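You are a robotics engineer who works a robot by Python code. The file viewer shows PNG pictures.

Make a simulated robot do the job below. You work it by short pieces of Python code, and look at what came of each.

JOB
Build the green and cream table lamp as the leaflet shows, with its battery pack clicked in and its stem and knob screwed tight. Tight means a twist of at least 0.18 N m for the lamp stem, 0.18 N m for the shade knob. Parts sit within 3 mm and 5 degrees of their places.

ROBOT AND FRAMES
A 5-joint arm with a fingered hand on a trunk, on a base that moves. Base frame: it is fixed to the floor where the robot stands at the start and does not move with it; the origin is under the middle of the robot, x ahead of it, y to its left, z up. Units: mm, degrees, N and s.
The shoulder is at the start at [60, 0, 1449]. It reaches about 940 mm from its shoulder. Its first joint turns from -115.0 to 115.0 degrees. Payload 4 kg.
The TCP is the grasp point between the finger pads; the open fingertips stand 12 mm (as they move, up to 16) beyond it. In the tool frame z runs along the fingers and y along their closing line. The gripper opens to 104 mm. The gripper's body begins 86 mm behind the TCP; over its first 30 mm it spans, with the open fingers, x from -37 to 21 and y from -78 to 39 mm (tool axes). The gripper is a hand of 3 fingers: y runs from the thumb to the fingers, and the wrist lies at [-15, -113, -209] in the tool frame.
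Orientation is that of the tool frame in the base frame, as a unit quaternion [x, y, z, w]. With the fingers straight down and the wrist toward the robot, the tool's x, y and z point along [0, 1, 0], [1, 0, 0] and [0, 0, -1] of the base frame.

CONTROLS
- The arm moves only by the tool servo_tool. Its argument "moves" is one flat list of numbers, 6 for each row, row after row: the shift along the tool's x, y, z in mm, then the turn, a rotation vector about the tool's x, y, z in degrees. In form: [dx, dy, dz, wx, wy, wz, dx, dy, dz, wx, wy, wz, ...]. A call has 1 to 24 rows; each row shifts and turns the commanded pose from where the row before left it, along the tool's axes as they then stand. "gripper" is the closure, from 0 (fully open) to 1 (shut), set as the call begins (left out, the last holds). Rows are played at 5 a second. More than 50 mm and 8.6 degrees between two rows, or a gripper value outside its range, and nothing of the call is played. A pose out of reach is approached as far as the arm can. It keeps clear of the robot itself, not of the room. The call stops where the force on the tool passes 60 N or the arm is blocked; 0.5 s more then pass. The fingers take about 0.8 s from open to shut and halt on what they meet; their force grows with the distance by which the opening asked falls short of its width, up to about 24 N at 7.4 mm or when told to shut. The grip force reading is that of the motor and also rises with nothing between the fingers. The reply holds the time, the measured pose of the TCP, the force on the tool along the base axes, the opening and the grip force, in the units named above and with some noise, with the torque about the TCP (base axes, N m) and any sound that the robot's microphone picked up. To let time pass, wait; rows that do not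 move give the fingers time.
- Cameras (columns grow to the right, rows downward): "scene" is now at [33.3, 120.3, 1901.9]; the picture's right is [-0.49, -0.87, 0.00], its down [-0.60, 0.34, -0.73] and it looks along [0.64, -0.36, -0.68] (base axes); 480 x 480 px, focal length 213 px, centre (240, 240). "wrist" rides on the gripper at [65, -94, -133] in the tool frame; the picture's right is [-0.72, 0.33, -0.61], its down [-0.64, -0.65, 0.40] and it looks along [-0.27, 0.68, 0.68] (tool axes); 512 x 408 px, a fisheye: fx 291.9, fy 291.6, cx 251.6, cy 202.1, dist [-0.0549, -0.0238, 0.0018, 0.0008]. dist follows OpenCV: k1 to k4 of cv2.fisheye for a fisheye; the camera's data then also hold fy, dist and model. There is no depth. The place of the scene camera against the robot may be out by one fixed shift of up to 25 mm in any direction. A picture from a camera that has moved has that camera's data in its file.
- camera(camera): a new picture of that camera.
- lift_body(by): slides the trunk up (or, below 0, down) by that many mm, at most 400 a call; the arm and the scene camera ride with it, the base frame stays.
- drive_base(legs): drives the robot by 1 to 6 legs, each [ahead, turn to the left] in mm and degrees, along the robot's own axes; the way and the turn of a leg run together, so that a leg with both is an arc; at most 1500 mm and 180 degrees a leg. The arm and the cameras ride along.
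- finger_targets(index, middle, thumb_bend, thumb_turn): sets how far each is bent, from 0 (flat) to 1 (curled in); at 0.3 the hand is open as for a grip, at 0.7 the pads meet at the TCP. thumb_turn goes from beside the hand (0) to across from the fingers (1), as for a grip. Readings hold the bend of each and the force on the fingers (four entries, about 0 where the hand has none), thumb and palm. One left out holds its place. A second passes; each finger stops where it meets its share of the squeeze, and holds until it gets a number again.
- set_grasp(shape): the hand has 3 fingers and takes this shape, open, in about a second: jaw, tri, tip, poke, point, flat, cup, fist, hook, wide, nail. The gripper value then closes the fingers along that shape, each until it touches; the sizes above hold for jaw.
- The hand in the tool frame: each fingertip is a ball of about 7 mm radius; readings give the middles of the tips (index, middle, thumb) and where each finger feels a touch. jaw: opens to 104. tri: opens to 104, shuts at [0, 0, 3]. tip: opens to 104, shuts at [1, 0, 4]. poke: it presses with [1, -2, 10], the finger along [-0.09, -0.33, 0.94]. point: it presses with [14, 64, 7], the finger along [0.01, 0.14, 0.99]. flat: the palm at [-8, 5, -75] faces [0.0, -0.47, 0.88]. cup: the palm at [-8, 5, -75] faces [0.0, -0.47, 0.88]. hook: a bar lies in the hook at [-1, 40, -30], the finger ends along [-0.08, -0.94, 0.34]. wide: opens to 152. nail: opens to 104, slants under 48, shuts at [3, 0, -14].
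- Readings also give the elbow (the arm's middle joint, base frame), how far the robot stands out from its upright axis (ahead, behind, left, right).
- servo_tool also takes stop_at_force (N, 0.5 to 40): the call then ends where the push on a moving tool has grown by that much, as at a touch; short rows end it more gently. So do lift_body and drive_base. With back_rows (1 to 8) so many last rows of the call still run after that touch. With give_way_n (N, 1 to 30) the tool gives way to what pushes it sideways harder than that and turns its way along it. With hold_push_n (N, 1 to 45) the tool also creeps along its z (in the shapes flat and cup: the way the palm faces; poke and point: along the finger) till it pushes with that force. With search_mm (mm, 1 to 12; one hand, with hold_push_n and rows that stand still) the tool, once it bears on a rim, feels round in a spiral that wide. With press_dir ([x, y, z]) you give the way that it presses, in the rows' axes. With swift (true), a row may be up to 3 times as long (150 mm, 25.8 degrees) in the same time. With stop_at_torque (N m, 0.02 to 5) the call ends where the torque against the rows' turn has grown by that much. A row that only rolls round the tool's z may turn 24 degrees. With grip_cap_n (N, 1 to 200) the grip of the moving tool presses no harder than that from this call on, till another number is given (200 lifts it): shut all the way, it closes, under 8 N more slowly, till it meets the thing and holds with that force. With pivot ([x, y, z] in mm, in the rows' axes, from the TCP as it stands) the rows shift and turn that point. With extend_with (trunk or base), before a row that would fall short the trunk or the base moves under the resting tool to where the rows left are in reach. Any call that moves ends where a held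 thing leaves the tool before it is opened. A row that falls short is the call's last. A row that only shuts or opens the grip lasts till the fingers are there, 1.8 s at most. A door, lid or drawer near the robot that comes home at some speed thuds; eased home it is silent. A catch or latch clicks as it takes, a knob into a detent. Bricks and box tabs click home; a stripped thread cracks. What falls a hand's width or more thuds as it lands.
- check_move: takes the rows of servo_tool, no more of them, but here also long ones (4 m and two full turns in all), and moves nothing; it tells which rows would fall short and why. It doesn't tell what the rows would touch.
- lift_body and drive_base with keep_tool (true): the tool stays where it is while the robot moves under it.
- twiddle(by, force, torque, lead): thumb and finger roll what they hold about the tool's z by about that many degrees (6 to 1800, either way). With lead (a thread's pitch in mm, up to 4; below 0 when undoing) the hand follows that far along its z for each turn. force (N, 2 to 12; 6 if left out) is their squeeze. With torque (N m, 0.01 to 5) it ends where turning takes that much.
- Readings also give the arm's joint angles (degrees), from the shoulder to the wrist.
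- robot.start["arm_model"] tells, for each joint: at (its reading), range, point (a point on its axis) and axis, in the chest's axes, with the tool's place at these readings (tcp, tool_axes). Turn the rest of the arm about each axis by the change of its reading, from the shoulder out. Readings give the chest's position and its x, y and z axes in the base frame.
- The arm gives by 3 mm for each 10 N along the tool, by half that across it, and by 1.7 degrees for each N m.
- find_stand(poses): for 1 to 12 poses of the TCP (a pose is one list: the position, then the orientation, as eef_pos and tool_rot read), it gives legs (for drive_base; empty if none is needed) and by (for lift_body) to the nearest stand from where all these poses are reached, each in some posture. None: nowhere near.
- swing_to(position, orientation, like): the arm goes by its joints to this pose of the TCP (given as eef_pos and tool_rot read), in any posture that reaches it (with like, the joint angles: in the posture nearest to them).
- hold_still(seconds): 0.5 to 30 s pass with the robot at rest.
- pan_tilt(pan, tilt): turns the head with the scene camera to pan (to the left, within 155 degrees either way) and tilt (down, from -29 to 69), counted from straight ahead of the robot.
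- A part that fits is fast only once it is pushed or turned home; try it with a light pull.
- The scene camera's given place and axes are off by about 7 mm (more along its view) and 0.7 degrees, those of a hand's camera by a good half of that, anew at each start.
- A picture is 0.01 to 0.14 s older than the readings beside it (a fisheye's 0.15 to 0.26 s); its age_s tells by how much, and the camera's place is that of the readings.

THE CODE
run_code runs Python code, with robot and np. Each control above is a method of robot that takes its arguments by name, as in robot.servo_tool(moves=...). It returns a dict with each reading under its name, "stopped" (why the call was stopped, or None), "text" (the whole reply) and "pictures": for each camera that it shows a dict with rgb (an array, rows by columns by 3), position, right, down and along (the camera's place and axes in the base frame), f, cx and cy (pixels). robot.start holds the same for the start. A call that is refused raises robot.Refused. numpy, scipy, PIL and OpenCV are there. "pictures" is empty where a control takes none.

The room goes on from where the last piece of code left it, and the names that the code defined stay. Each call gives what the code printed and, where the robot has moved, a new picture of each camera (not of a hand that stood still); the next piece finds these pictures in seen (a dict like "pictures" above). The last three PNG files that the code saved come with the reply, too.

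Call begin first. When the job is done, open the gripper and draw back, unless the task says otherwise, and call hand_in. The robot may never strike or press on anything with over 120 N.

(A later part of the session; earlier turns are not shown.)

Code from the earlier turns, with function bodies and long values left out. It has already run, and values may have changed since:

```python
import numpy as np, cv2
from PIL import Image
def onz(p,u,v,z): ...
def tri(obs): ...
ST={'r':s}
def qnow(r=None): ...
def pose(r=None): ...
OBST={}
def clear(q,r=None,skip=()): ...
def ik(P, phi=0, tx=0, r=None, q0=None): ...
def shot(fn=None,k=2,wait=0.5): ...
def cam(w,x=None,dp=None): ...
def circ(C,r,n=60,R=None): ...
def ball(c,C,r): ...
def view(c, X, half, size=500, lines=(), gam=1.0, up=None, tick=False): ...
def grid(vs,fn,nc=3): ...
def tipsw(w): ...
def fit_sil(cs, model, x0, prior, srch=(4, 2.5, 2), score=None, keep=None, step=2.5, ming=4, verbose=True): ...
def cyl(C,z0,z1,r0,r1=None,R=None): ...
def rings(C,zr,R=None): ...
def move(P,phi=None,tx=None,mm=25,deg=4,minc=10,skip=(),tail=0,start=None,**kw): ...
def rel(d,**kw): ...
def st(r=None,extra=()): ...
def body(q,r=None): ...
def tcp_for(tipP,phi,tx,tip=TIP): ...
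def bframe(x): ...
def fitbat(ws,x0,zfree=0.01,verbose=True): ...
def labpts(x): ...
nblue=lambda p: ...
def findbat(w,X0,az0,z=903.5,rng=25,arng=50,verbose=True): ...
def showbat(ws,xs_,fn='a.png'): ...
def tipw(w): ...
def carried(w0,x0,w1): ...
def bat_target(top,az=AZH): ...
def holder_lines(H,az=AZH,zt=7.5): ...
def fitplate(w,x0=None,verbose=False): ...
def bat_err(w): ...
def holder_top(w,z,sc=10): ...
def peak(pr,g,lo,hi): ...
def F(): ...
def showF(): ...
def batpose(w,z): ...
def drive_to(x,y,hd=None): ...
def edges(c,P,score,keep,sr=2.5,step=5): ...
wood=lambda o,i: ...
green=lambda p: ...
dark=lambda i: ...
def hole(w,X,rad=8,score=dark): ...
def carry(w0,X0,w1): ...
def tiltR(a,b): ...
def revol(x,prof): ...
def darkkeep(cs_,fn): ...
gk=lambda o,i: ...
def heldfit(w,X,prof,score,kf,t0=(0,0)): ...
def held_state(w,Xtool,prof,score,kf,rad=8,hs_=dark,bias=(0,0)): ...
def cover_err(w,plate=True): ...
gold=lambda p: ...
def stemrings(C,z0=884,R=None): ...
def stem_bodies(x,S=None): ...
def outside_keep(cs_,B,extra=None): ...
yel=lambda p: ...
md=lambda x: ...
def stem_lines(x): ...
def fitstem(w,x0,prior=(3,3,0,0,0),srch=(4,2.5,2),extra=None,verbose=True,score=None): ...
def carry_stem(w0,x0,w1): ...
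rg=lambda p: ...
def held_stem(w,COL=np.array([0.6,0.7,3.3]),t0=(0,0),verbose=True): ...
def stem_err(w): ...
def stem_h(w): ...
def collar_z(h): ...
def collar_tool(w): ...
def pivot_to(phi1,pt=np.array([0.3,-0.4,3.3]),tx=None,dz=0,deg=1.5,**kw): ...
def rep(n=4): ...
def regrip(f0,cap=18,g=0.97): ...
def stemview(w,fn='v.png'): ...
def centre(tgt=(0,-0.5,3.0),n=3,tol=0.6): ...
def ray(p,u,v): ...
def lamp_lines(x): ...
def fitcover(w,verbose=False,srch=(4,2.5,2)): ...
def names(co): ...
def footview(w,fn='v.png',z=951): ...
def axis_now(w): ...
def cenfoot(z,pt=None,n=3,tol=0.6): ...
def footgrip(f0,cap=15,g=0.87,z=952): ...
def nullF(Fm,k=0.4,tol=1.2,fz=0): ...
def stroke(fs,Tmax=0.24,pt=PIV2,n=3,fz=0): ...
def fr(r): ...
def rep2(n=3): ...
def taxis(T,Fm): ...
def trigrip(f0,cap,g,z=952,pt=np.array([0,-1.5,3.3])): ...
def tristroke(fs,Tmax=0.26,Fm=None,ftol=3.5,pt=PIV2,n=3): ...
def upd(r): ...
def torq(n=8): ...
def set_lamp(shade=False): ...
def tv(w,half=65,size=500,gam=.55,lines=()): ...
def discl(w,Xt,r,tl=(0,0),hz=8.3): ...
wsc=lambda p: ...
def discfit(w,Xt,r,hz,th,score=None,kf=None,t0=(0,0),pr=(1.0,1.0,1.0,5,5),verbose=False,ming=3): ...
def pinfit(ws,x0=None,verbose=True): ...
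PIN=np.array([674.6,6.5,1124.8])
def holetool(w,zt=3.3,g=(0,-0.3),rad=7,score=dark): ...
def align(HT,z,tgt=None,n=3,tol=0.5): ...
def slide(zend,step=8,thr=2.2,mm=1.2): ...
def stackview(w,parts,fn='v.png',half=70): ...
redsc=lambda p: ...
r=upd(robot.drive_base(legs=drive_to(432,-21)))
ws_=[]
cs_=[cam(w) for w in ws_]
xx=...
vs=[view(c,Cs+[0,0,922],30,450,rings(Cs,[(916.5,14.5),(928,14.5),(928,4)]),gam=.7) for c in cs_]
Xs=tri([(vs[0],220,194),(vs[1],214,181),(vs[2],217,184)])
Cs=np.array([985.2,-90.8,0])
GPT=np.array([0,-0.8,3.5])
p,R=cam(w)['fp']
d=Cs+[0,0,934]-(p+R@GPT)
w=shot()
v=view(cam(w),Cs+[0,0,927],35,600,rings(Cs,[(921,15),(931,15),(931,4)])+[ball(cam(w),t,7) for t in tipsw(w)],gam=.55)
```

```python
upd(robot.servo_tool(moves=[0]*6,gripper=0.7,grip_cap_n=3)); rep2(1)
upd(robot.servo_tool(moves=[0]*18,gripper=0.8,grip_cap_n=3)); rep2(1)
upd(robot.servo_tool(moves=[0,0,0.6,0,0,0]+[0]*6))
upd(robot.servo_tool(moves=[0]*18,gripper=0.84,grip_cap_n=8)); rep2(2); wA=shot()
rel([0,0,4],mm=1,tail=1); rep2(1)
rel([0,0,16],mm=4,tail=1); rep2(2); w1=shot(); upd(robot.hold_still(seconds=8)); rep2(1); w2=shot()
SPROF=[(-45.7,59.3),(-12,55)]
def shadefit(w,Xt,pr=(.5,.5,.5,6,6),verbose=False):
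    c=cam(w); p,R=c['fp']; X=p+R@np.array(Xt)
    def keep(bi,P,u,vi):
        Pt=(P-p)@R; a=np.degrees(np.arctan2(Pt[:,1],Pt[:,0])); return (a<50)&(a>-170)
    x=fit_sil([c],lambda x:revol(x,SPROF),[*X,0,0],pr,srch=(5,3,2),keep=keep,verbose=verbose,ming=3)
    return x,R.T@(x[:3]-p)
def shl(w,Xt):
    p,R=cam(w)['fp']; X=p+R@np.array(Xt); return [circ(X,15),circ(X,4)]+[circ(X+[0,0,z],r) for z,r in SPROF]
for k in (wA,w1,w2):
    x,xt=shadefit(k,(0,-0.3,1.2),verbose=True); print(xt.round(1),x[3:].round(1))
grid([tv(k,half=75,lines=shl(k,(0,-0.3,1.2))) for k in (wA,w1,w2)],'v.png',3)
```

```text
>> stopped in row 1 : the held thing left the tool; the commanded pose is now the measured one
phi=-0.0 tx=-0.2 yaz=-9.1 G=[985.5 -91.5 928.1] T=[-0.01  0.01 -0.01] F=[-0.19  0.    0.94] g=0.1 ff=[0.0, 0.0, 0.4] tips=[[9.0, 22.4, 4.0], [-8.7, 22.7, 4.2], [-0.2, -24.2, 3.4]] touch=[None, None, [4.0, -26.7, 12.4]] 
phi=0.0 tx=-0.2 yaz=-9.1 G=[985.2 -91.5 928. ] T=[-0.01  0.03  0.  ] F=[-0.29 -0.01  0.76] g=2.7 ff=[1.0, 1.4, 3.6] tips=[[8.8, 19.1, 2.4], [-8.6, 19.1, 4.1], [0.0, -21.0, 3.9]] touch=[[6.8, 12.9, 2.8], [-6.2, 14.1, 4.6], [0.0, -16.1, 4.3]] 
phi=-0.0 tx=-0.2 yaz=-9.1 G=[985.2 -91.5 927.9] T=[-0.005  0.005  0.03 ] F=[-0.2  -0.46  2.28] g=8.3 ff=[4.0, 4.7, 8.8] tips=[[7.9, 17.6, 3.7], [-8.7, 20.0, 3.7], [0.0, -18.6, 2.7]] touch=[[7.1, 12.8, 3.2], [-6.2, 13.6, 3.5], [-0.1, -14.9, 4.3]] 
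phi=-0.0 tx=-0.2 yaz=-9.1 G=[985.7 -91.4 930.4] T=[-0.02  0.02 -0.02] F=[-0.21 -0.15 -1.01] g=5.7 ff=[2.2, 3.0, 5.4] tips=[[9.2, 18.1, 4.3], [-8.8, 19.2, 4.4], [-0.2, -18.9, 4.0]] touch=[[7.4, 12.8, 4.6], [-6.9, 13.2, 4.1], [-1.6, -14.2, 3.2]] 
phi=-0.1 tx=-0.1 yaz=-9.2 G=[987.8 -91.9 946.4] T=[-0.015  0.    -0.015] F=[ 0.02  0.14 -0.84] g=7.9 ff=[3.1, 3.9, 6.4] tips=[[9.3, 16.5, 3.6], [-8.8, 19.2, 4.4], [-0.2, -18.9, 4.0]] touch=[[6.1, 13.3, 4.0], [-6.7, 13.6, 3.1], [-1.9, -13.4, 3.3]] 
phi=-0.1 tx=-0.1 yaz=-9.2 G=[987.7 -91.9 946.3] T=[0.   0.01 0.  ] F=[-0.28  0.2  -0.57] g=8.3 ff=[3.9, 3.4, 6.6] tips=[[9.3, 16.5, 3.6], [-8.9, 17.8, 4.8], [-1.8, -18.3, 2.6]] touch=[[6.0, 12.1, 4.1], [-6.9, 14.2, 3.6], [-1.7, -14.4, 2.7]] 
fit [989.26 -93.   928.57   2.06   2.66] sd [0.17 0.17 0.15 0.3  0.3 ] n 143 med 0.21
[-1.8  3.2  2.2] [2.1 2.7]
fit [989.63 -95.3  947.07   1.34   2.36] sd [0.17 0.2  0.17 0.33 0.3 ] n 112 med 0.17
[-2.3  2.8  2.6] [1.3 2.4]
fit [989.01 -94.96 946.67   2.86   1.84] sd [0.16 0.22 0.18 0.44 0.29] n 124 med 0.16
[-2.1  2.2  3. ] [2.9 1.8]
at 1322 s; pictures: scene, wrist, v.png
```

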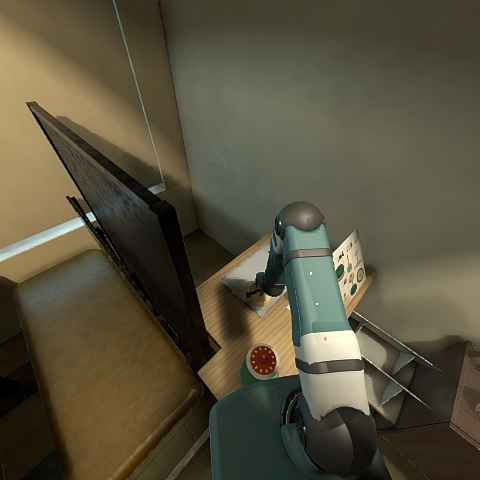

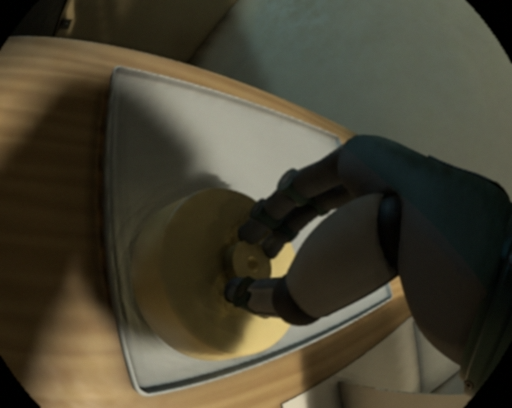

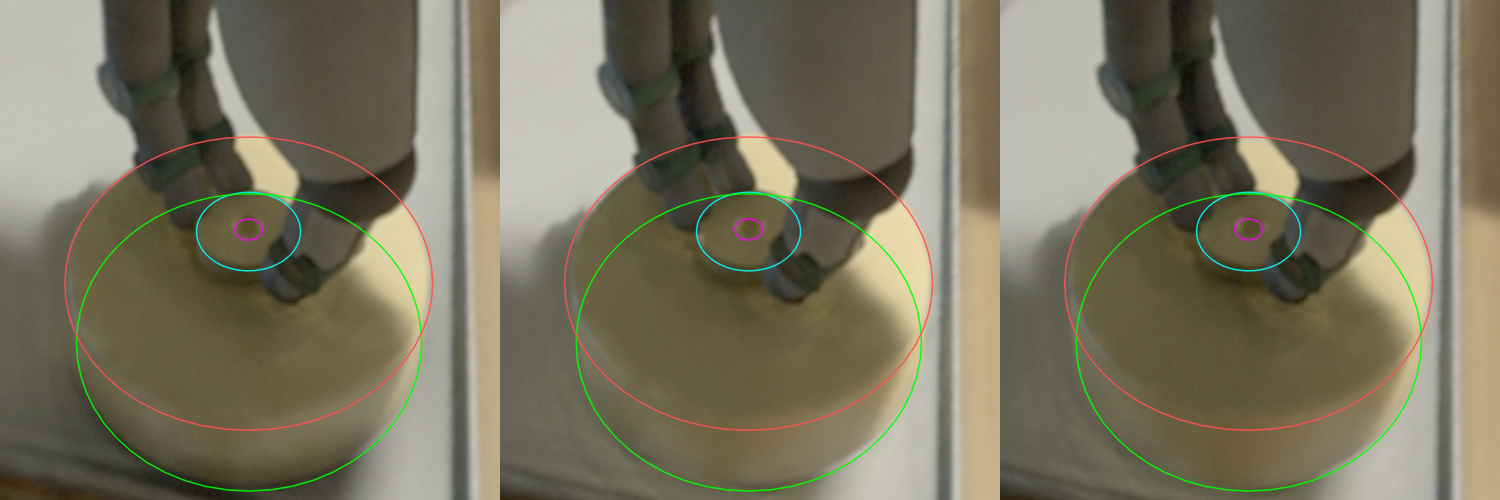

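```python
move([985,-60,1040],0,0,mm=14); move([950,-12,1200],0,0,mm=14,tail=1); st()
assert ST['r']['finger forces'][4]>3
r=upd(robot.drive_base(legs=[[-92,0],[-91,0],[-91,0]])); print(r['robot x, y, heading'],r['chest position'])
OBST.pop('lamp',None)
wp=[]
for P in ([760,-45,1195],[715,-75,1195]):
    move(P,0,0,mm=15,tail=1); wp.append(shot())
vs=[view(cam(w),PIN,16,400,rings(PIN*[1,1,0],[(1124.8,3.5),(1099.5,10)]),gam=.8) for w in wp]
move(PIN+[0,0,58],0,0,mm=15,tail=1); w=shot('w.png')
for k in (wA,w): 
    x,xt=shadefit(k,(0,-0.3,1.2),verbose=True); print(xt.round(1),x[3:].round(1))
p,R=cam(w)['fp']; X=p+R@np.array([0,0,1.5])
v=view(cam(w),X,20,400,[circ(X,4),circ(X,15)],gam=.6); grid([vs[0]['rgb'],vs[1]['rgb'],v['rgb']]+vs+[v],'v.png',3); st()
```

```text
t=1327.4 P=[ 948.3  -12.2 1201.4] phi=0.2 tx=0.1 yaz=-0.3 F=[0.6, -0.4, -1.4] T=[-0.01, 0.01, 0.02] w=20.3 g=8.1 ff=[3.1, 3.9, 0.0, 0.1, 6.4, 0.0] tips=[[8.0, 17.1, 3.7], [-9.0, 18.3, 4.2], [0.0, -19.0, 2.6]] stop=None
    touch : [[7.0, 11.2, 3.4], [-7.7, 12.9, 3.7], [-1.1, -13.6, 2.7]]
[159.8, -4.9, -3.7] [159.1, -4.2, 1362.4]
fit [989.26 -93.   928.57   2.06   2.66] sd [0.17 0.17 0.15 0.3  0.3 ] n 143 med 0.21
[-1.8  3.2  2.2] [2.1 2.7]
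fit [ 679.39    4.15 1179.32    0.22    3.75] sd [0.21 0.23 0.18 0.34 0.42] n 134 med 0.23
[-1.9  3.   2.2] [0.2 3.7]
t=1336.3 P=[ 676.3    5.8 1181.4] phi=0.1 tx=-0.3 yaz=-0.2 F=[-0.4, 0.0, -1.41] T=[0.01, -0.01, 0.0] w=22.2 g=8.3 ff=[2.7, 4.4, 0.0, 0.0, 6.7, 0.1] tips=[[8.0, 17.1, 3.7], [-9.5, 18.1, 3.9], [0.0, -19.0, 2.6]] stop=None
    touch : [[6.6, 11.0, 4.0], [-8.3, 13.5, 3.1], [-1.7, -14.3, 2.6]]
at 1336 s; pictures: scene, wrist, w.png, v.png
```

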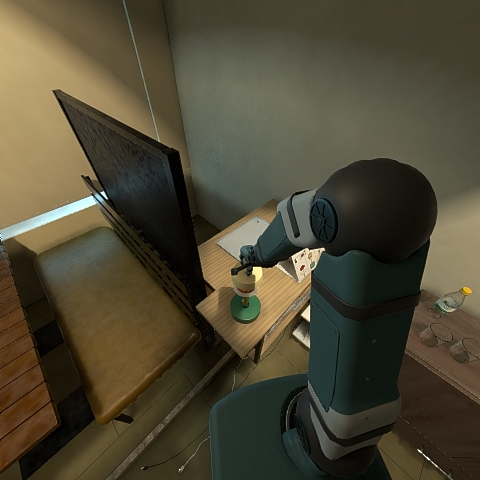

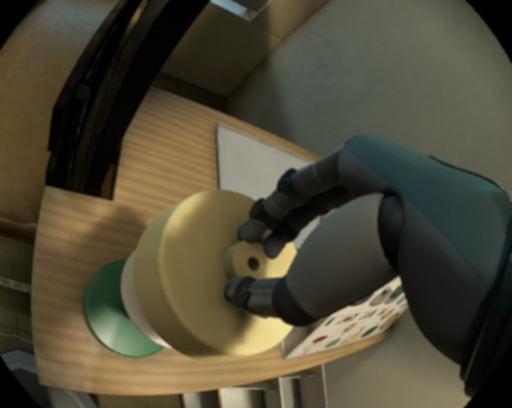

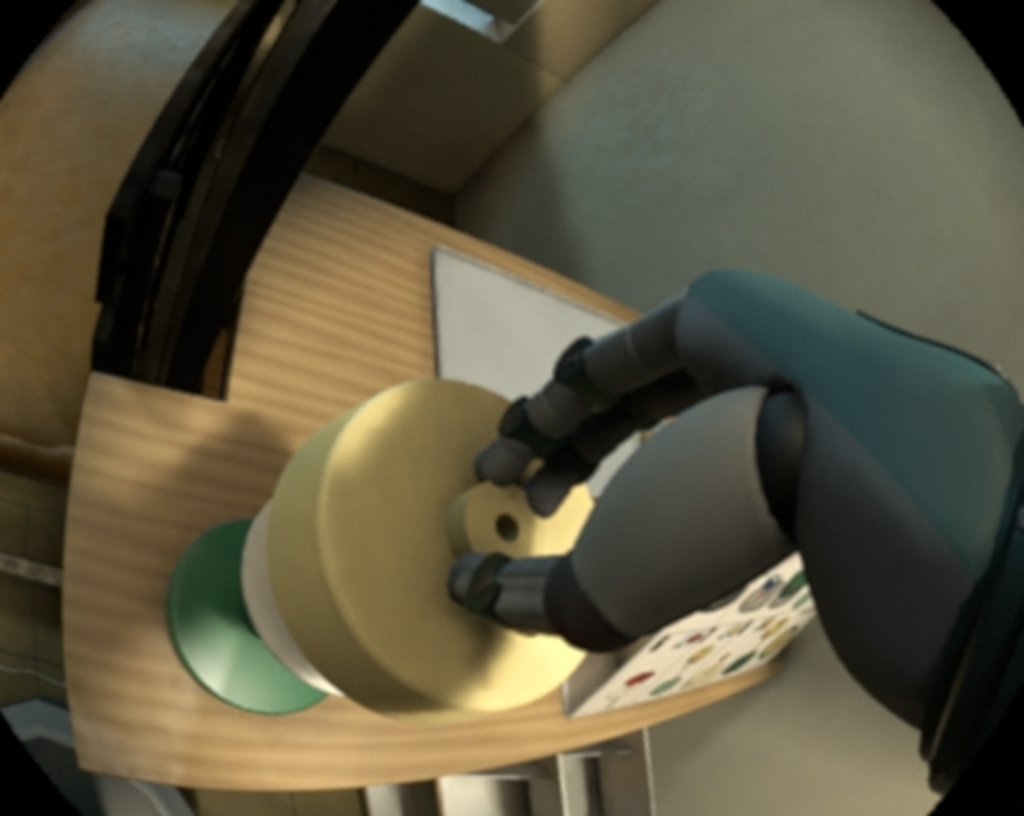

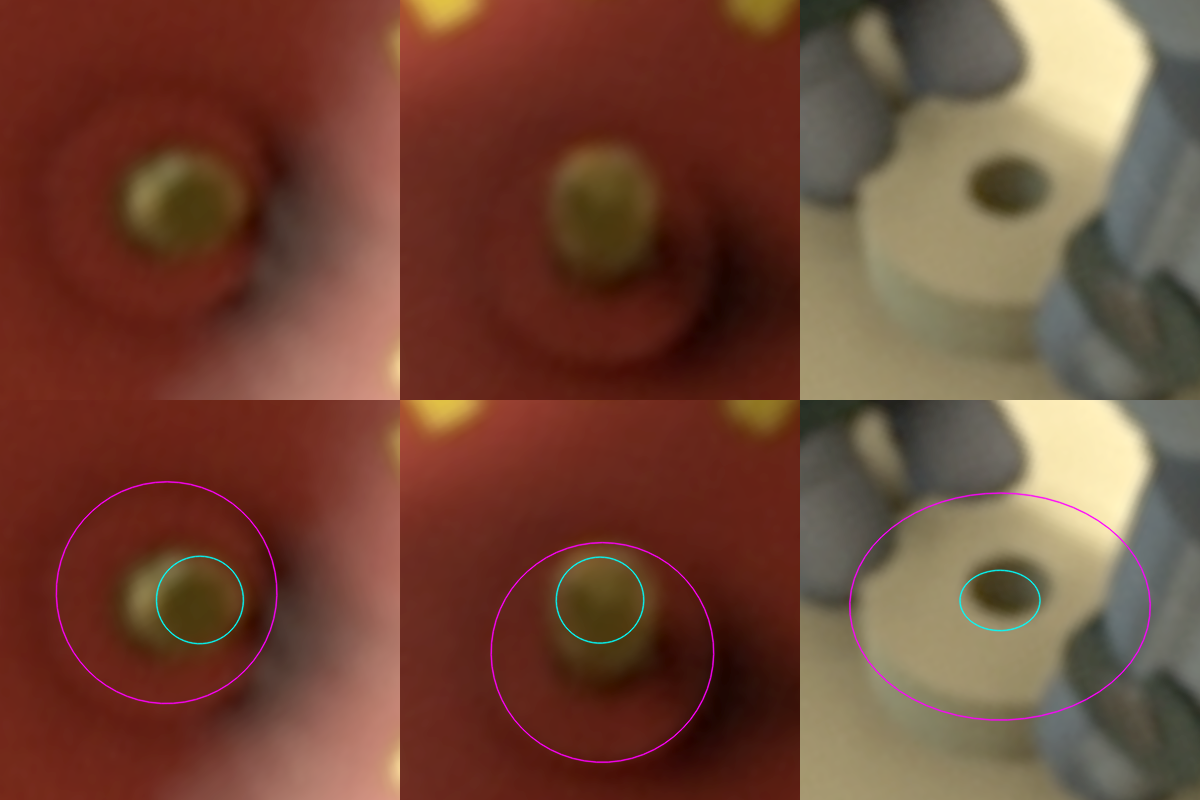

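```python
for zt in (-0.5,0.5,1.5): print(zt,R.T@(onz(v,210,186,p[2]-zt)-p))
HT=R.T@(onz(v,210,186,p[2]-0.4)-p)
move(tcp_for(PIN+[0,0,45],1,0,HT),1,0,mm=5,stop_at_force=2)
w=align(HT,PIN[2]+20,n=4)
r=rel([0,0,-20],mm=0.85,stop_at_force=1.6); rep2(1); print(pose()[0]); w=shot('w.png')
```

```text
-0.5 [-0.858 -0.577 -0.504]
0.5 [-1.387  0.129  0.499]
1.5 [-1.916  0.835  1.502]
d [ -0.38   0.84 -25.63] cover [672.6   7.2   0. ]
d [ 1.   -0.91 -0.38] cover [673.4   7.    0. ]
d [-0.53  1.33 -0.35] cover [673.3   6.6   0. ]
d [ 0.68 -0.56  0.45] cover [673.1   6.4   0. ]
phi=1.1 tx=0.1 yaz=-1.3 G=[ 673.8   10.  1121.9] T=[ 0.01 -0.01  0.03] F=[ 0.06 -0.31 -1.11] g=7.7 ff=[3.7, 4.0, 6.5] tips=[[8.2, 15.9, 3.2], [-8.5, 17.7, 4.1], [-0.1, -19.0, 3.2]] touch=[[6.0, 11.9, 3.4], [-6.7, 12.9, 3.7], [-1.7, -13.7, 3.2]] 
[ 674.2    9.6 1125.2]
at 1349 s; pictures: scene, wrist, w.png
```

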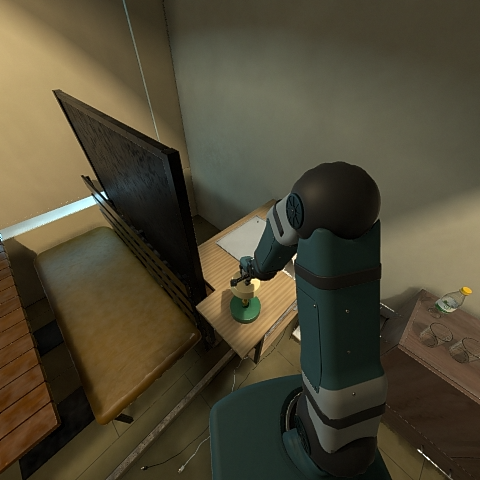

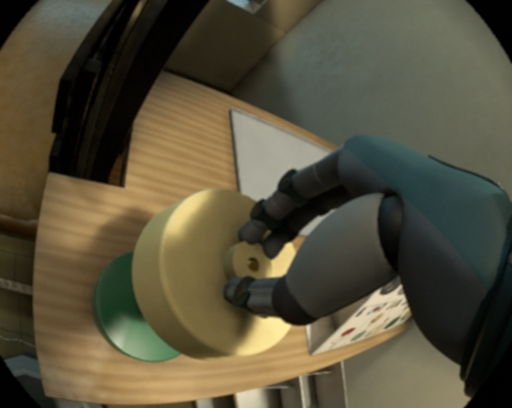

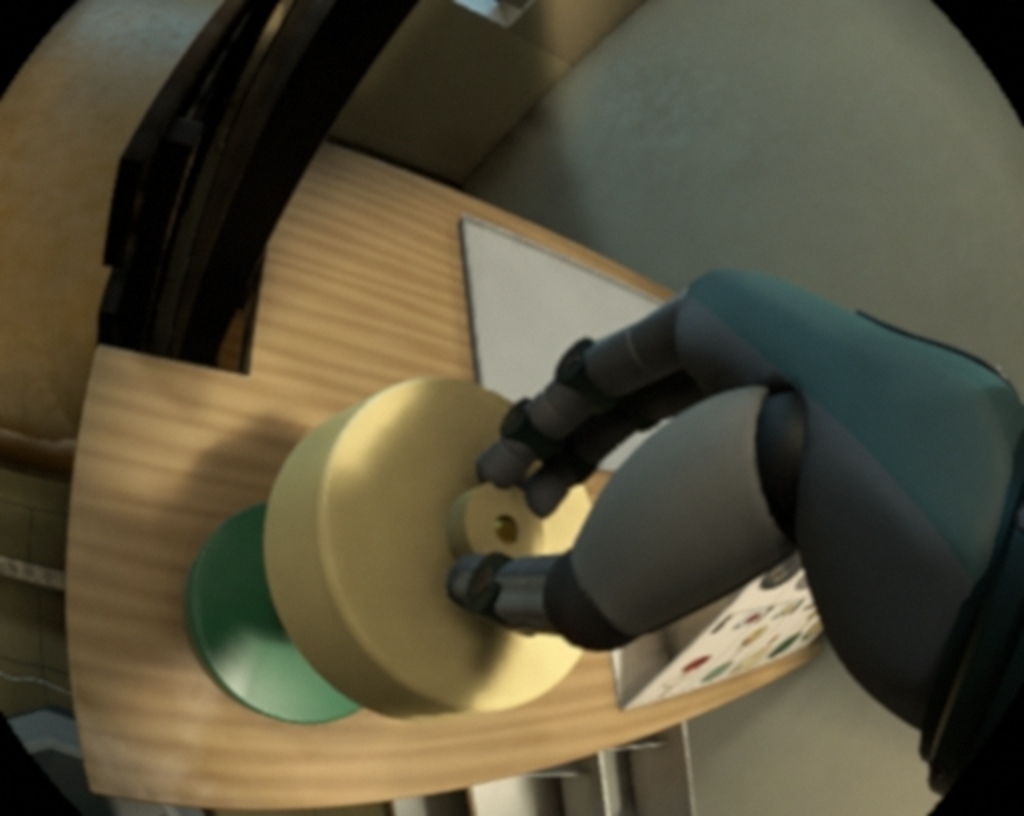

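```python
slide(1105,step=6,mm=1.0); w=shot('w.png'); rep2(2); print(pose()[0])
```

```text
z [ 674.2    9.6 1125.2] F [-0.25 -0.28 -0.73] ff [3.5, 4.0, 6.3]
z [ 673.8    8.5 1119.2] F [-0.07 -0.21 -0.99] ff [2.7, 4.2, 6.4]
   >> stopped in row 6 : the force on the tool changed by as much as was asked; the commanded pose now lies on the row's line, as far along as the tool got
z [ 672.9    8.2 1115.1] F [0.36 0.33 0.54] ff [3.4, 4.8, 6.6]
   >> stopped in row 3 : the force on the tool changed by as much as was asked; the commanded pose now lies on the row's line, as far along as the tool got
z [ 673.     8.2 1115.1] F [0.06 0.46 0.99] ff [2.9, 4.8, 6.9]
   >> stopped in row 3 : the force on the tool changed by as much as was asked; the commanded pose now lies on the row's line, as far along as the tool got
z [ 673.     8.2 1115.2] F [ 0.11 -0.43  0.56] ff [2.9, 4.7, 6.7]
   >> stopped in row 2 : the force on the tool changed by as much as was asked; the commanded pose now lies on the row's line, as far along as the tool got
z [ 673.     8.2 1115.1] F [-0.26 -0.15  0.88] ff [2.8, 4.7, 6.8]
   >> stopped in row 2 : the force on the tool changed by as much as was asked; the commanded pose now lies on the row's line, as far along as the tool got
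z [ 673.     8.1 1115.1] F [-0.31  0.1   0.8 ] ff [2.9, 4.8, 6.9]
   >> stopped in row 3 : the force on the tool changed by as much as was asked; the commanded pose now lies on the row's line, as far along as the tool got
z [ 673.     8.1 1115.1] F [0.27 0.16 1.18] ff [2.8, 4.8, 6.8]
   >> stopped in row 3 : the force on the tool changed by as much as was asked; the commanded pose now lies on the row's line, as far along as the tool got
z [ 672.7    8.2 1115.1] F [ 0.48 -0.09  0.43] ff [2.9, 4.9, 6.8]
   >> stopped in row 3 : the force on the tool changed by as much as was asked; the commanded pose now lies on the row's line, as far along as the tool got
z [ 672.7    8.2 1115.1] F [-0.05 -0.28  0.92] ff [2.8, 4.9, 6.8]
   >> stopped in row 3 : the force on the tool changed by as much as was asked; the commanded pose now lies on the row's line, as far along as the tool got
z [ 672.8    8.1 1115. ] F [ 0.06 -0.17  1.01] ff [3.1, 4.8, 7.2]
   >> stopped in row 3 : the force on the tool changed by as much as was asked; the commanded pose now lies on the row's line, as far along as the tool got
z [ 672.9    8.2 1114.8] F [-0.02 -0.21  0.53] ff [3.0, 5.0, 7.2]
   >> stopped in row 3 : the force on the tool changed by as much as was asked; the commanded pose now lies on the row's line, as far along as the tool got
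z [ 672.9    8.3 1114.8] F [-0.03 -0.15  0.39] ff [3.0, 5.1, 7.3]
   >> stopped in row 3 : the force on the tool changed by as much as was asked; the commanded pose now lies on the row's line, as far along as the tool got
z [ 673.     8.3 1114.8] F [-0.16 -0.55  0.7 ] ff [3.0, 5.1, 7.3]
   >> stopped in row 3 : the force on the tool changed by as much as was asked; the commanded pose now lies on the row's line, as far along as the tool got
z [ 673.1    8.3 1114.7] F [-0.14 -0.27  0.77] ff [3.0, 5.1, 7.4]
   >> stopped in row 3 : the force on the tool changed by as much as was asked; the commanded pose now lies on the row's line, as far along as the tool got
z [ 672.7    8.4 1114.7] F [ 0.15 -0.35  0.6 ] ff [3.2, 5.0, 7.3]
   >> stopped in row 3 : the force on the tool changed by as much as was asked; the commanded pose now lies on the row's line, as far along as the tool got
z [ 672.9    8.4 1114.8] F [-0.16 -0.09  1.38] ff [2.7, 5.5, 6.8]
phi=1.1 tx=0.1 yaz=-1.3 G=[ 672.3    8.8 1111.7] T=[-0.015 -0.015  0.015] F=[-0.1  -0.15  1.22] g=7.8 ff=[2.4, 5.7, 7.5] tips=[[7.7, 16.8, 3.8], [-7.9, 17.0, 3.5], [-0.4, -18.9, 2.9]] touch=[[5.5, 11.6, 3.2], [-6.8, 13.7, 3.3], [-1.7, -13.9, 3.9]] 
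[ 672.7    8.4 1115. ]
at 1378 s; pictures: scene, wrist, w.png
```

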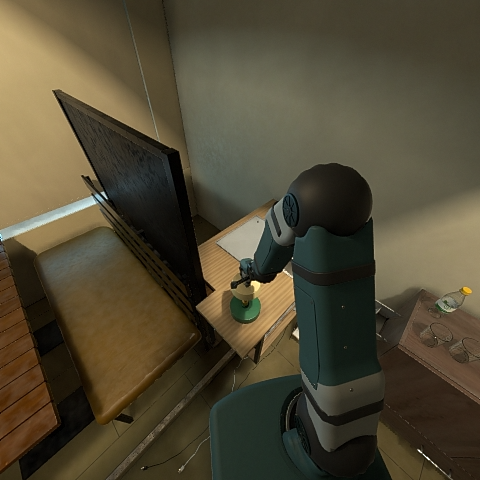

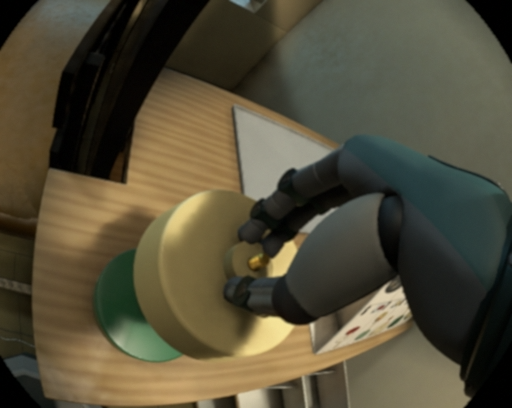

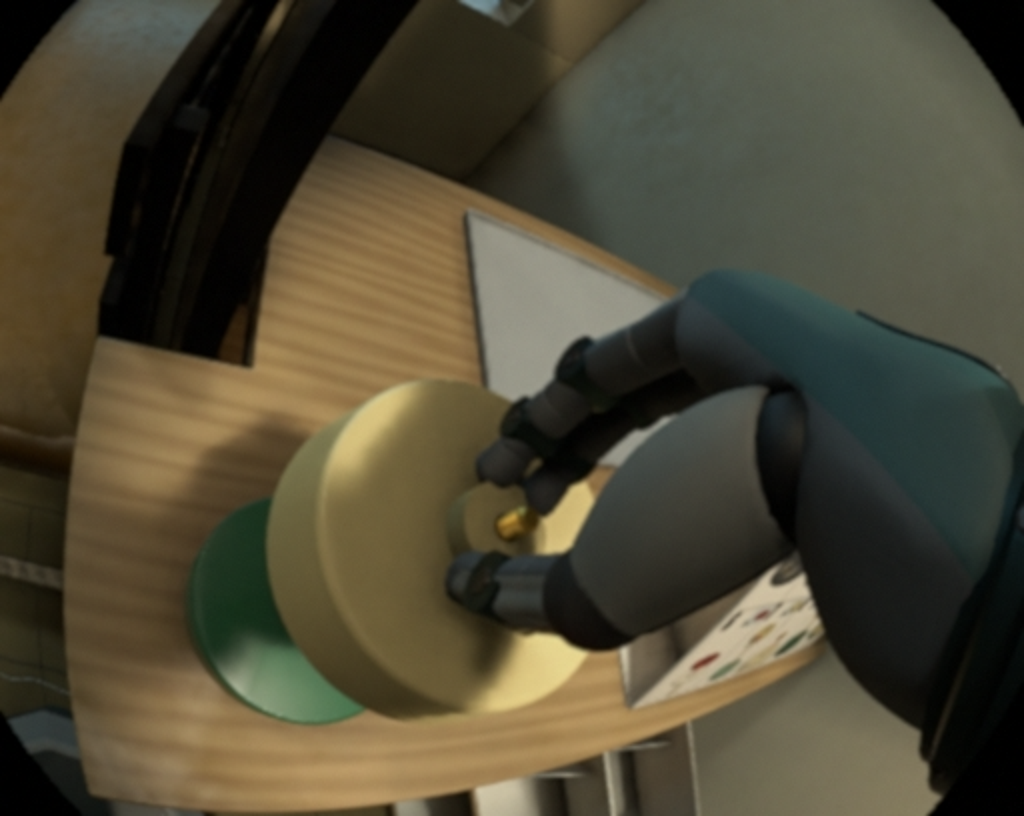

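```python
rel([0,0,0.6]); upd(robot.servo_tool(moves=[0]*6,gripper=0.74)); upd(robot.servo_tool(moves=[0]*6,gripper=0.6)); rep2(1)
rel([0,0,35],mm=6,stop_at_force=2.5); 
wq=[]
for P in ([640,-10,1160],[720,-30,1165],[690,0,1185]):
    move(P,0,0,tail=1); wq.append(shot())
vs=[view(cam(w),PIN-[0,0,8],24,450,rings(PIN*[1,1,0],[(1124.8,3.5),(1114.3,15),(1104,15)]),gam=.8) for w in wq]
grid([v['rgb'] for v in vs]+vs,'v.png',3); w=wq[-1]; Image.fromarray(w['rgb']).resize((1024,816),Image.BICUBIC).save('w.png')
```

```text
phi=1.1 tx=0.0 yaz=-1.3 G=[ 672.4    8.8 1111.9] T=[ 0.   -0.01 -0.01] F=[ 0.24 -0.26 -0.02] g=0.0 ff=[0.1, 0.2, 0.1] tips=[[9.3, 26.3, 4.6], [-8.2, 28.0, 4.3], [0.4, -29.0, 3.4]] touch=None
at 1386 s; pictures: scene, wrist, v.png, w.png
```

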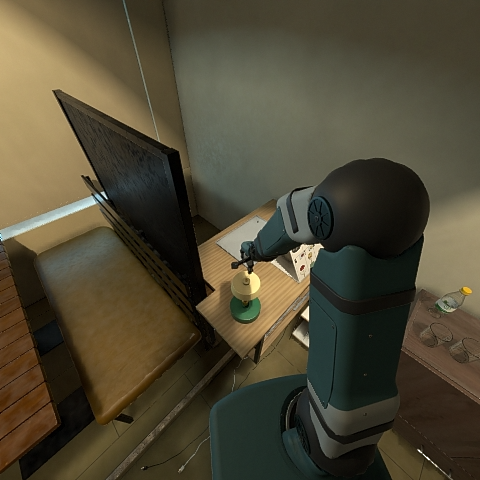

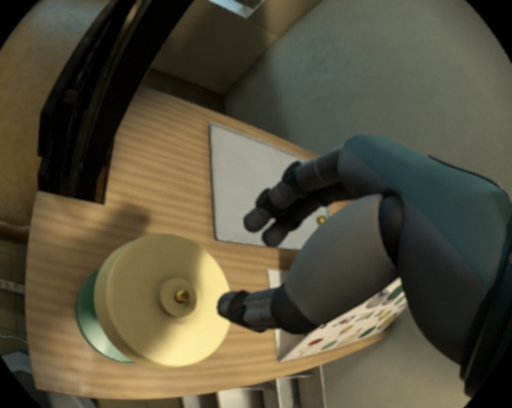

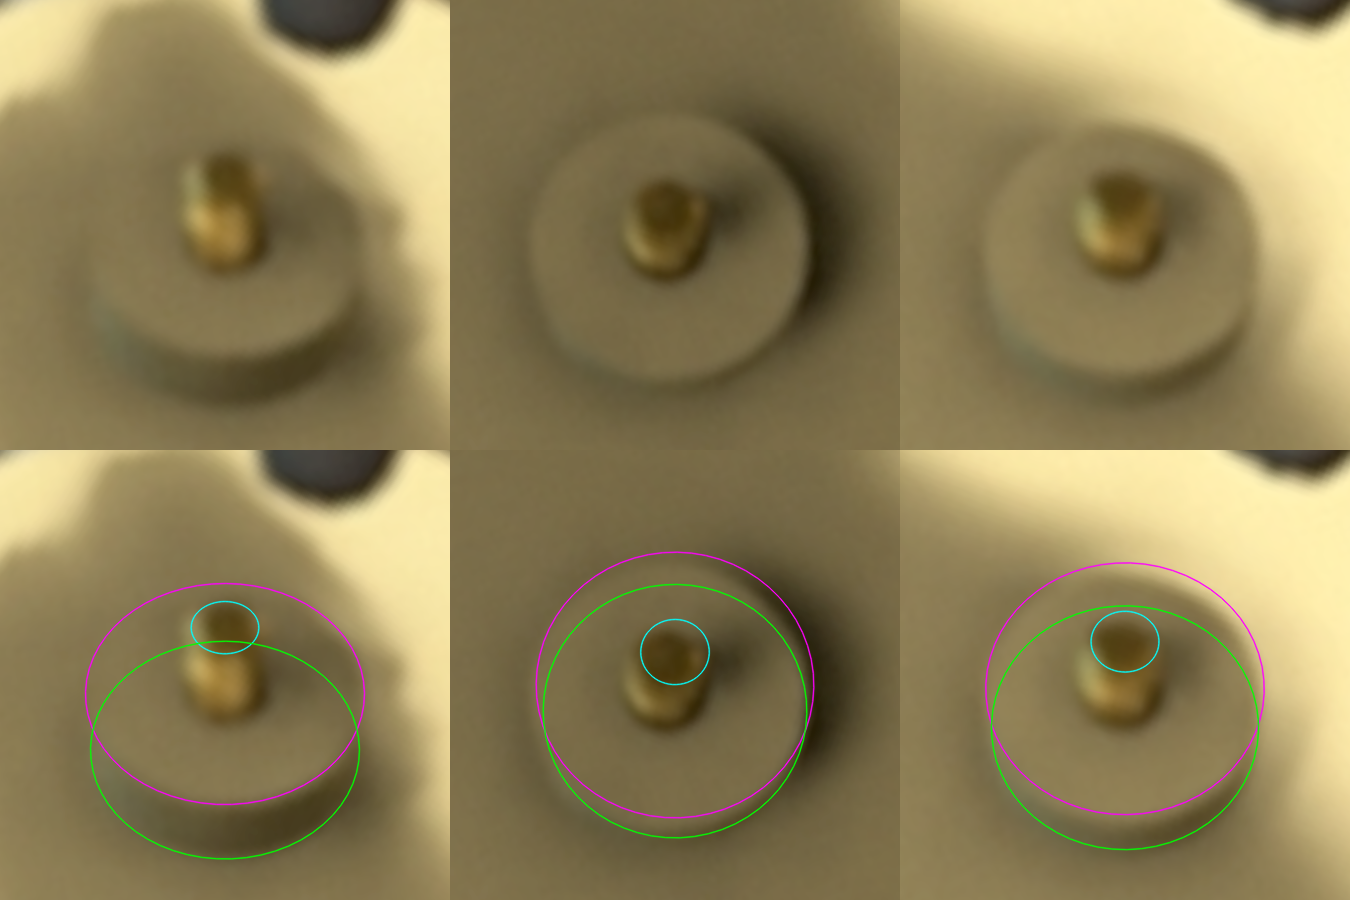

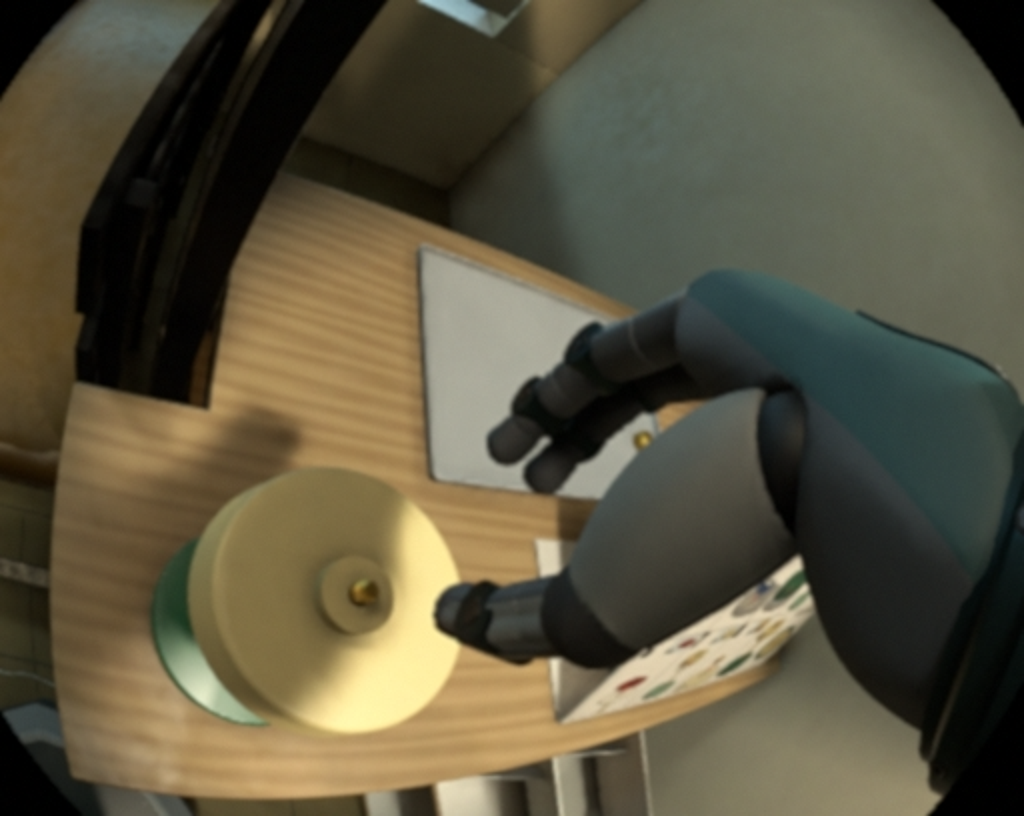

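```python
PIN=np.array([674.5,7.1,1124.3])
set_lamp(True); move([690,0,1195],0,0,tail=1)
r=upd(robot.drive_base(legs=drive_to(432,-21))); print(r['robot x, y, heading'],r['chest position'],clear(qnow()))
KN=np.array([1131.7,-303.3,0])
L=OBST['leaflet']; print(L.min(0),L.max(0)); top=L[L[:,2]>1135]; print(top[[0,len(top)//2,-1]])
import copy
for dz in (0,100):
  rr=dict(ST['r']); rr['chest position']=list(np.array(rr['chest position'])+[0,0,dz])
  for tx in (0,10,20):
    out=[]
    for f in (-20,-10,0,10):
        q,e=ik(KN+[0,0,899],f,tx,r=rr); out.append((f,round(e,1),clear(q,r=rr)))
    print(dz,tx,out)
```

```text
[429.6, -21.7, -3.4] [430.9, -21.9, 1362.5] (80.5, 'partition', 'cam')
[ 747.38  -627.739  884.   ] [1073.385 -220.306 1147.02 ]
[[ 865.536 -222.803 1138.253]
 [ 970.036 -393.331 1138.253]
 [1073.385 -552.836 1147.02 ]]
0 0 [(-20, 0.0, (17.0, 'leaflet', 'fore')), (-10, 0.0, (17.7, 'leaflet', 'fore')), (0, 0.0, (12.8, 'leaflet', 'fore')), (10, 0.0, (2.8, 'leaflet', 'fore'))]
0 10 [(-20, 0.0, (34.1, 'leaflet', 'fore')), (-10, 0.0, (33.5, 'leaflet', 'fore')), (0, 0.0, (26.9, 'leaflet', 'fore')), (10, 0.0, (16.3, 'leaflet', 'fore'))]
0 20 [(-20, 0.0, (44.0, 'leaflet', 'fore')), (-10, 0.0, (25.8, 'leaflet', 'fore')), (0, 2.0, (7.4, 'leaflet', 'fore')), (10, 0.0, (19.1, 'leaflet', 'fore'))]
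100 0 [(-20, 0.0, (12.4, 'leaflet', 'fore')), (-10, 0.0, (12.1, 'leaflet', 'fore')), (0, 0.0, (7.1, 'leaflet', 'fore')), (10, 0.0, (-1.7, 'leaflet', 'fore'))]
100 10 [(-20, 0.0, (21.0, 'leaflet', 'fore')), (-10, 5.3, (14.4, 'leaflet', 'fore')), (0, 6.7, (9.5, 'leaflet', 'fore')), (10, 1.3, (-1.3, 'leaflet', 'fore'))]
100 20 [(-20, 9.0, (25.1, 'leaflet', 'fore')), (-10, 21.3, (29.3, 'leaflet', 'fore')), (0, 24.0, (21.6, 'leaflet', 'fore')), (10, 14.6, (7.1, 'leaflet', 'fore'))]
at 1389 s; pictures: scene, wrist
```

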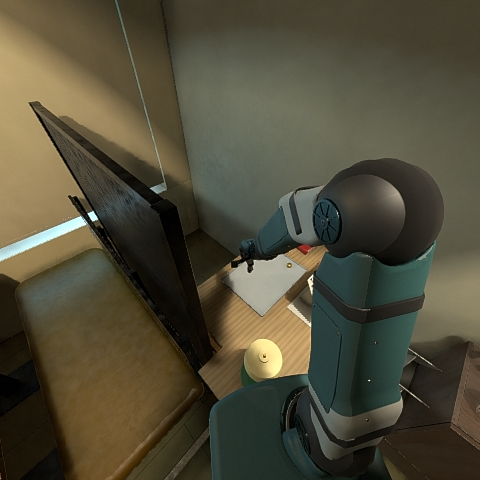

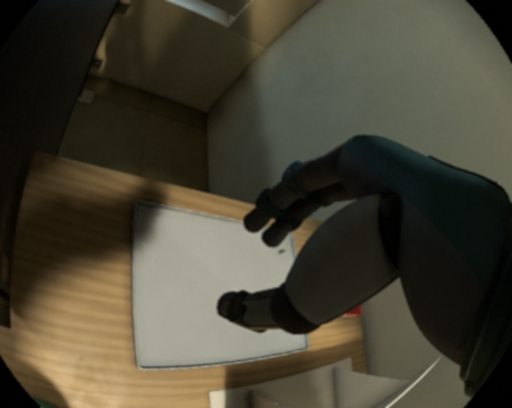

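```python
move([1100,-150,1100],0,0,tail=1,minc=25)
wk=[]
for P,f,t in (([1150,-240,960],0,0),([1130,-260,935],-15,5),([1100,-200,930],20,0),([1180,-270,950],0,5)):
    q,e=ik(P,f,t); print(P,round(e,1),clear(q))
    try:
        move(P,f,t,tail=1,minc=28); wk.append(shot())
    except RuntimeError as e: print(e)
vs=[view(cam(w),KN+[0,0,893],26,450,rings(KN,[(884.3,12.6),(899,12.6)]),gam=.8) for w in wk]
grid([v['rgb'] for v in vs]+vs,'v.png',len(vs))
```

```text
[1150, -240, 960] 0.0 (74.5, 'leaflet', 'fore')
[1130, -260, 935] 0.0 (60.8, 'leaflet', 'fore')
[1100, -200, 930] 0.0 (20.1, 'leaflet', 'fore')
too close (20.1, 'leaflet', 'fore')
[1180, -270, 950] 0.0 (78.6, 'leaflet', 'fore')
at 1398 s; pictures: scene, wrist, v.png
```

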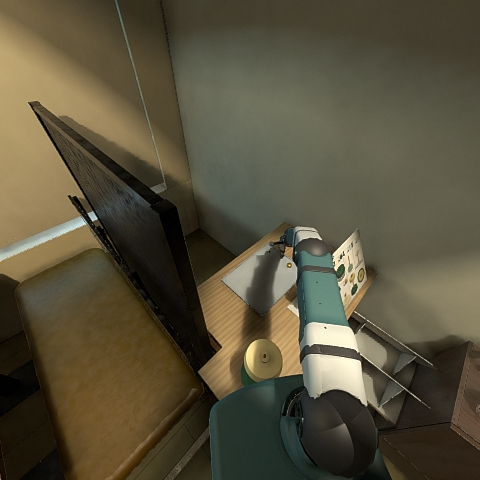

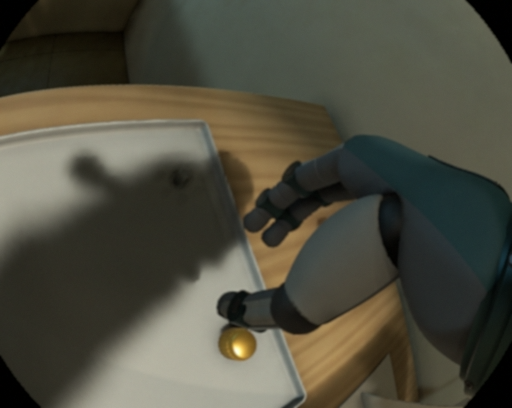

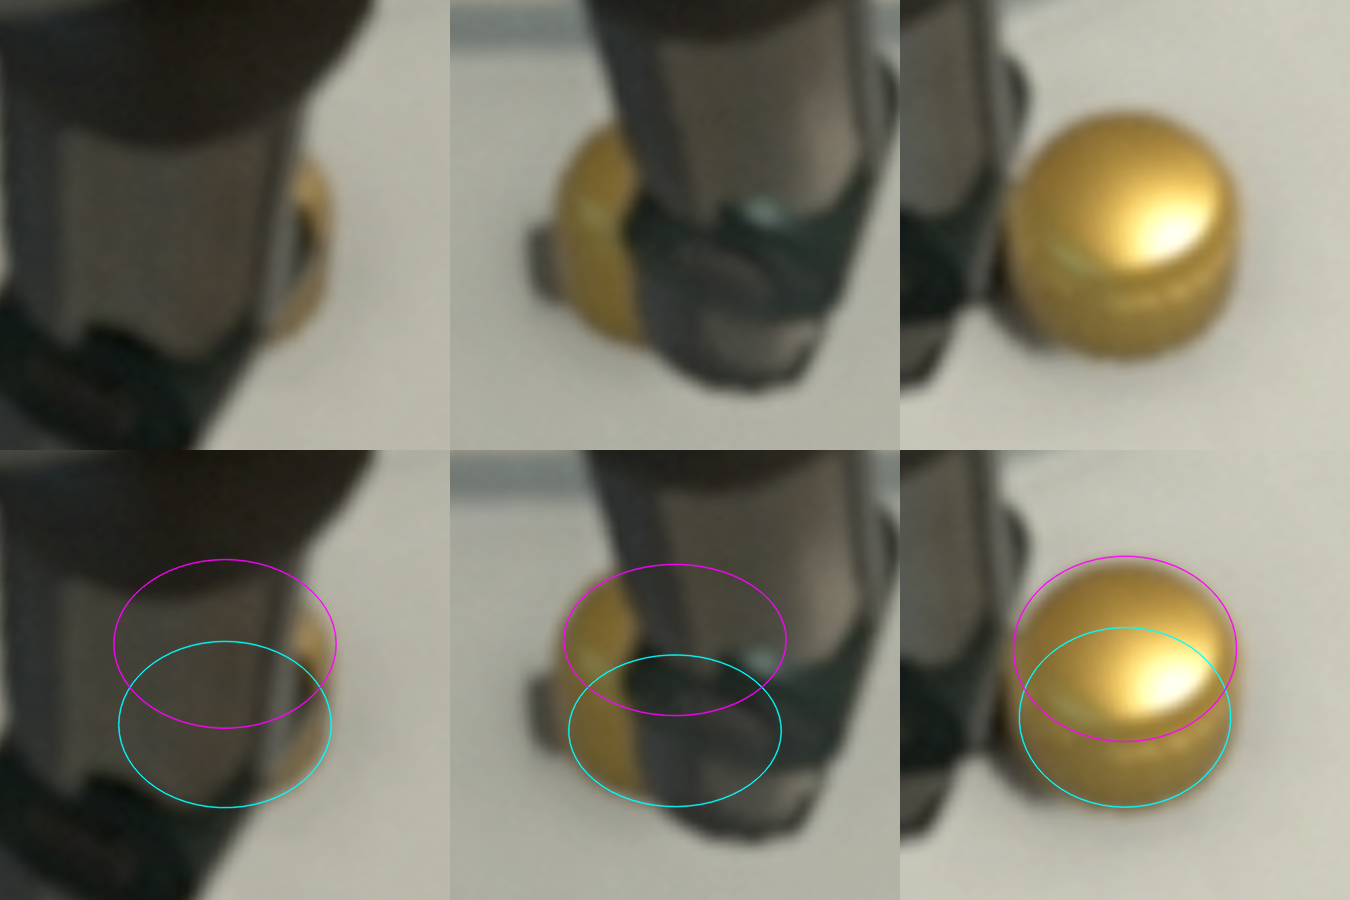

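```python
wk2=[wk[-1]]
for P,f,t in (([1150,-300,950],-30,0),([1115,-275,945],-35,5)):
    q,e=ik(P,f,t); print(P,round(e,1),clear(q))
    try:
        move(P,f,t,tail=1,minc=28); wk2.append(shot())
    except RuntimeError as e: print(e)
vs=[view(cam(w),KN+[0,0,893],22,450,rings(KN,[(884.3,13.3),(895,13.3)]),gam=.8) for w in wk2]
grid([v['rgb'] for v in vs]+vs,'v.png',len(vs))
move([1120,-200,1050],0,0,tail=1,minc=28); move([1000,-60,1230],0,0,tail=1,minc=28)
sc=robot.camera(camera='scene')['pictures']['scene']
B=body(qnow()); a,b,_=B['fore']; 
def capl(c,a,b,r,n=7): return [(ball(c,a+(b-a)*t,r),0) for t in np.linspace(0,1,n)]
v=view(sc,(a+b)/2+(b-a)*.2,260,800,capl(sc,a,b,62,5)+[(x,1) for x,_ in capl(sc,a,b,45,5)]+[(ball(sc,B['wrist'][1],45),2)],gam=.7); grid([v['rgb'],v],'v2.png',2)
```

```text
[1150, -300, 950] 0.0 (42.3, 'leaflet', 'fore')
[1115, -275, 945] 0.0 (32.2, 'leaflet', 'fore')
at 1410 s; pictures: scene, wrist, v.png, v2.png
```

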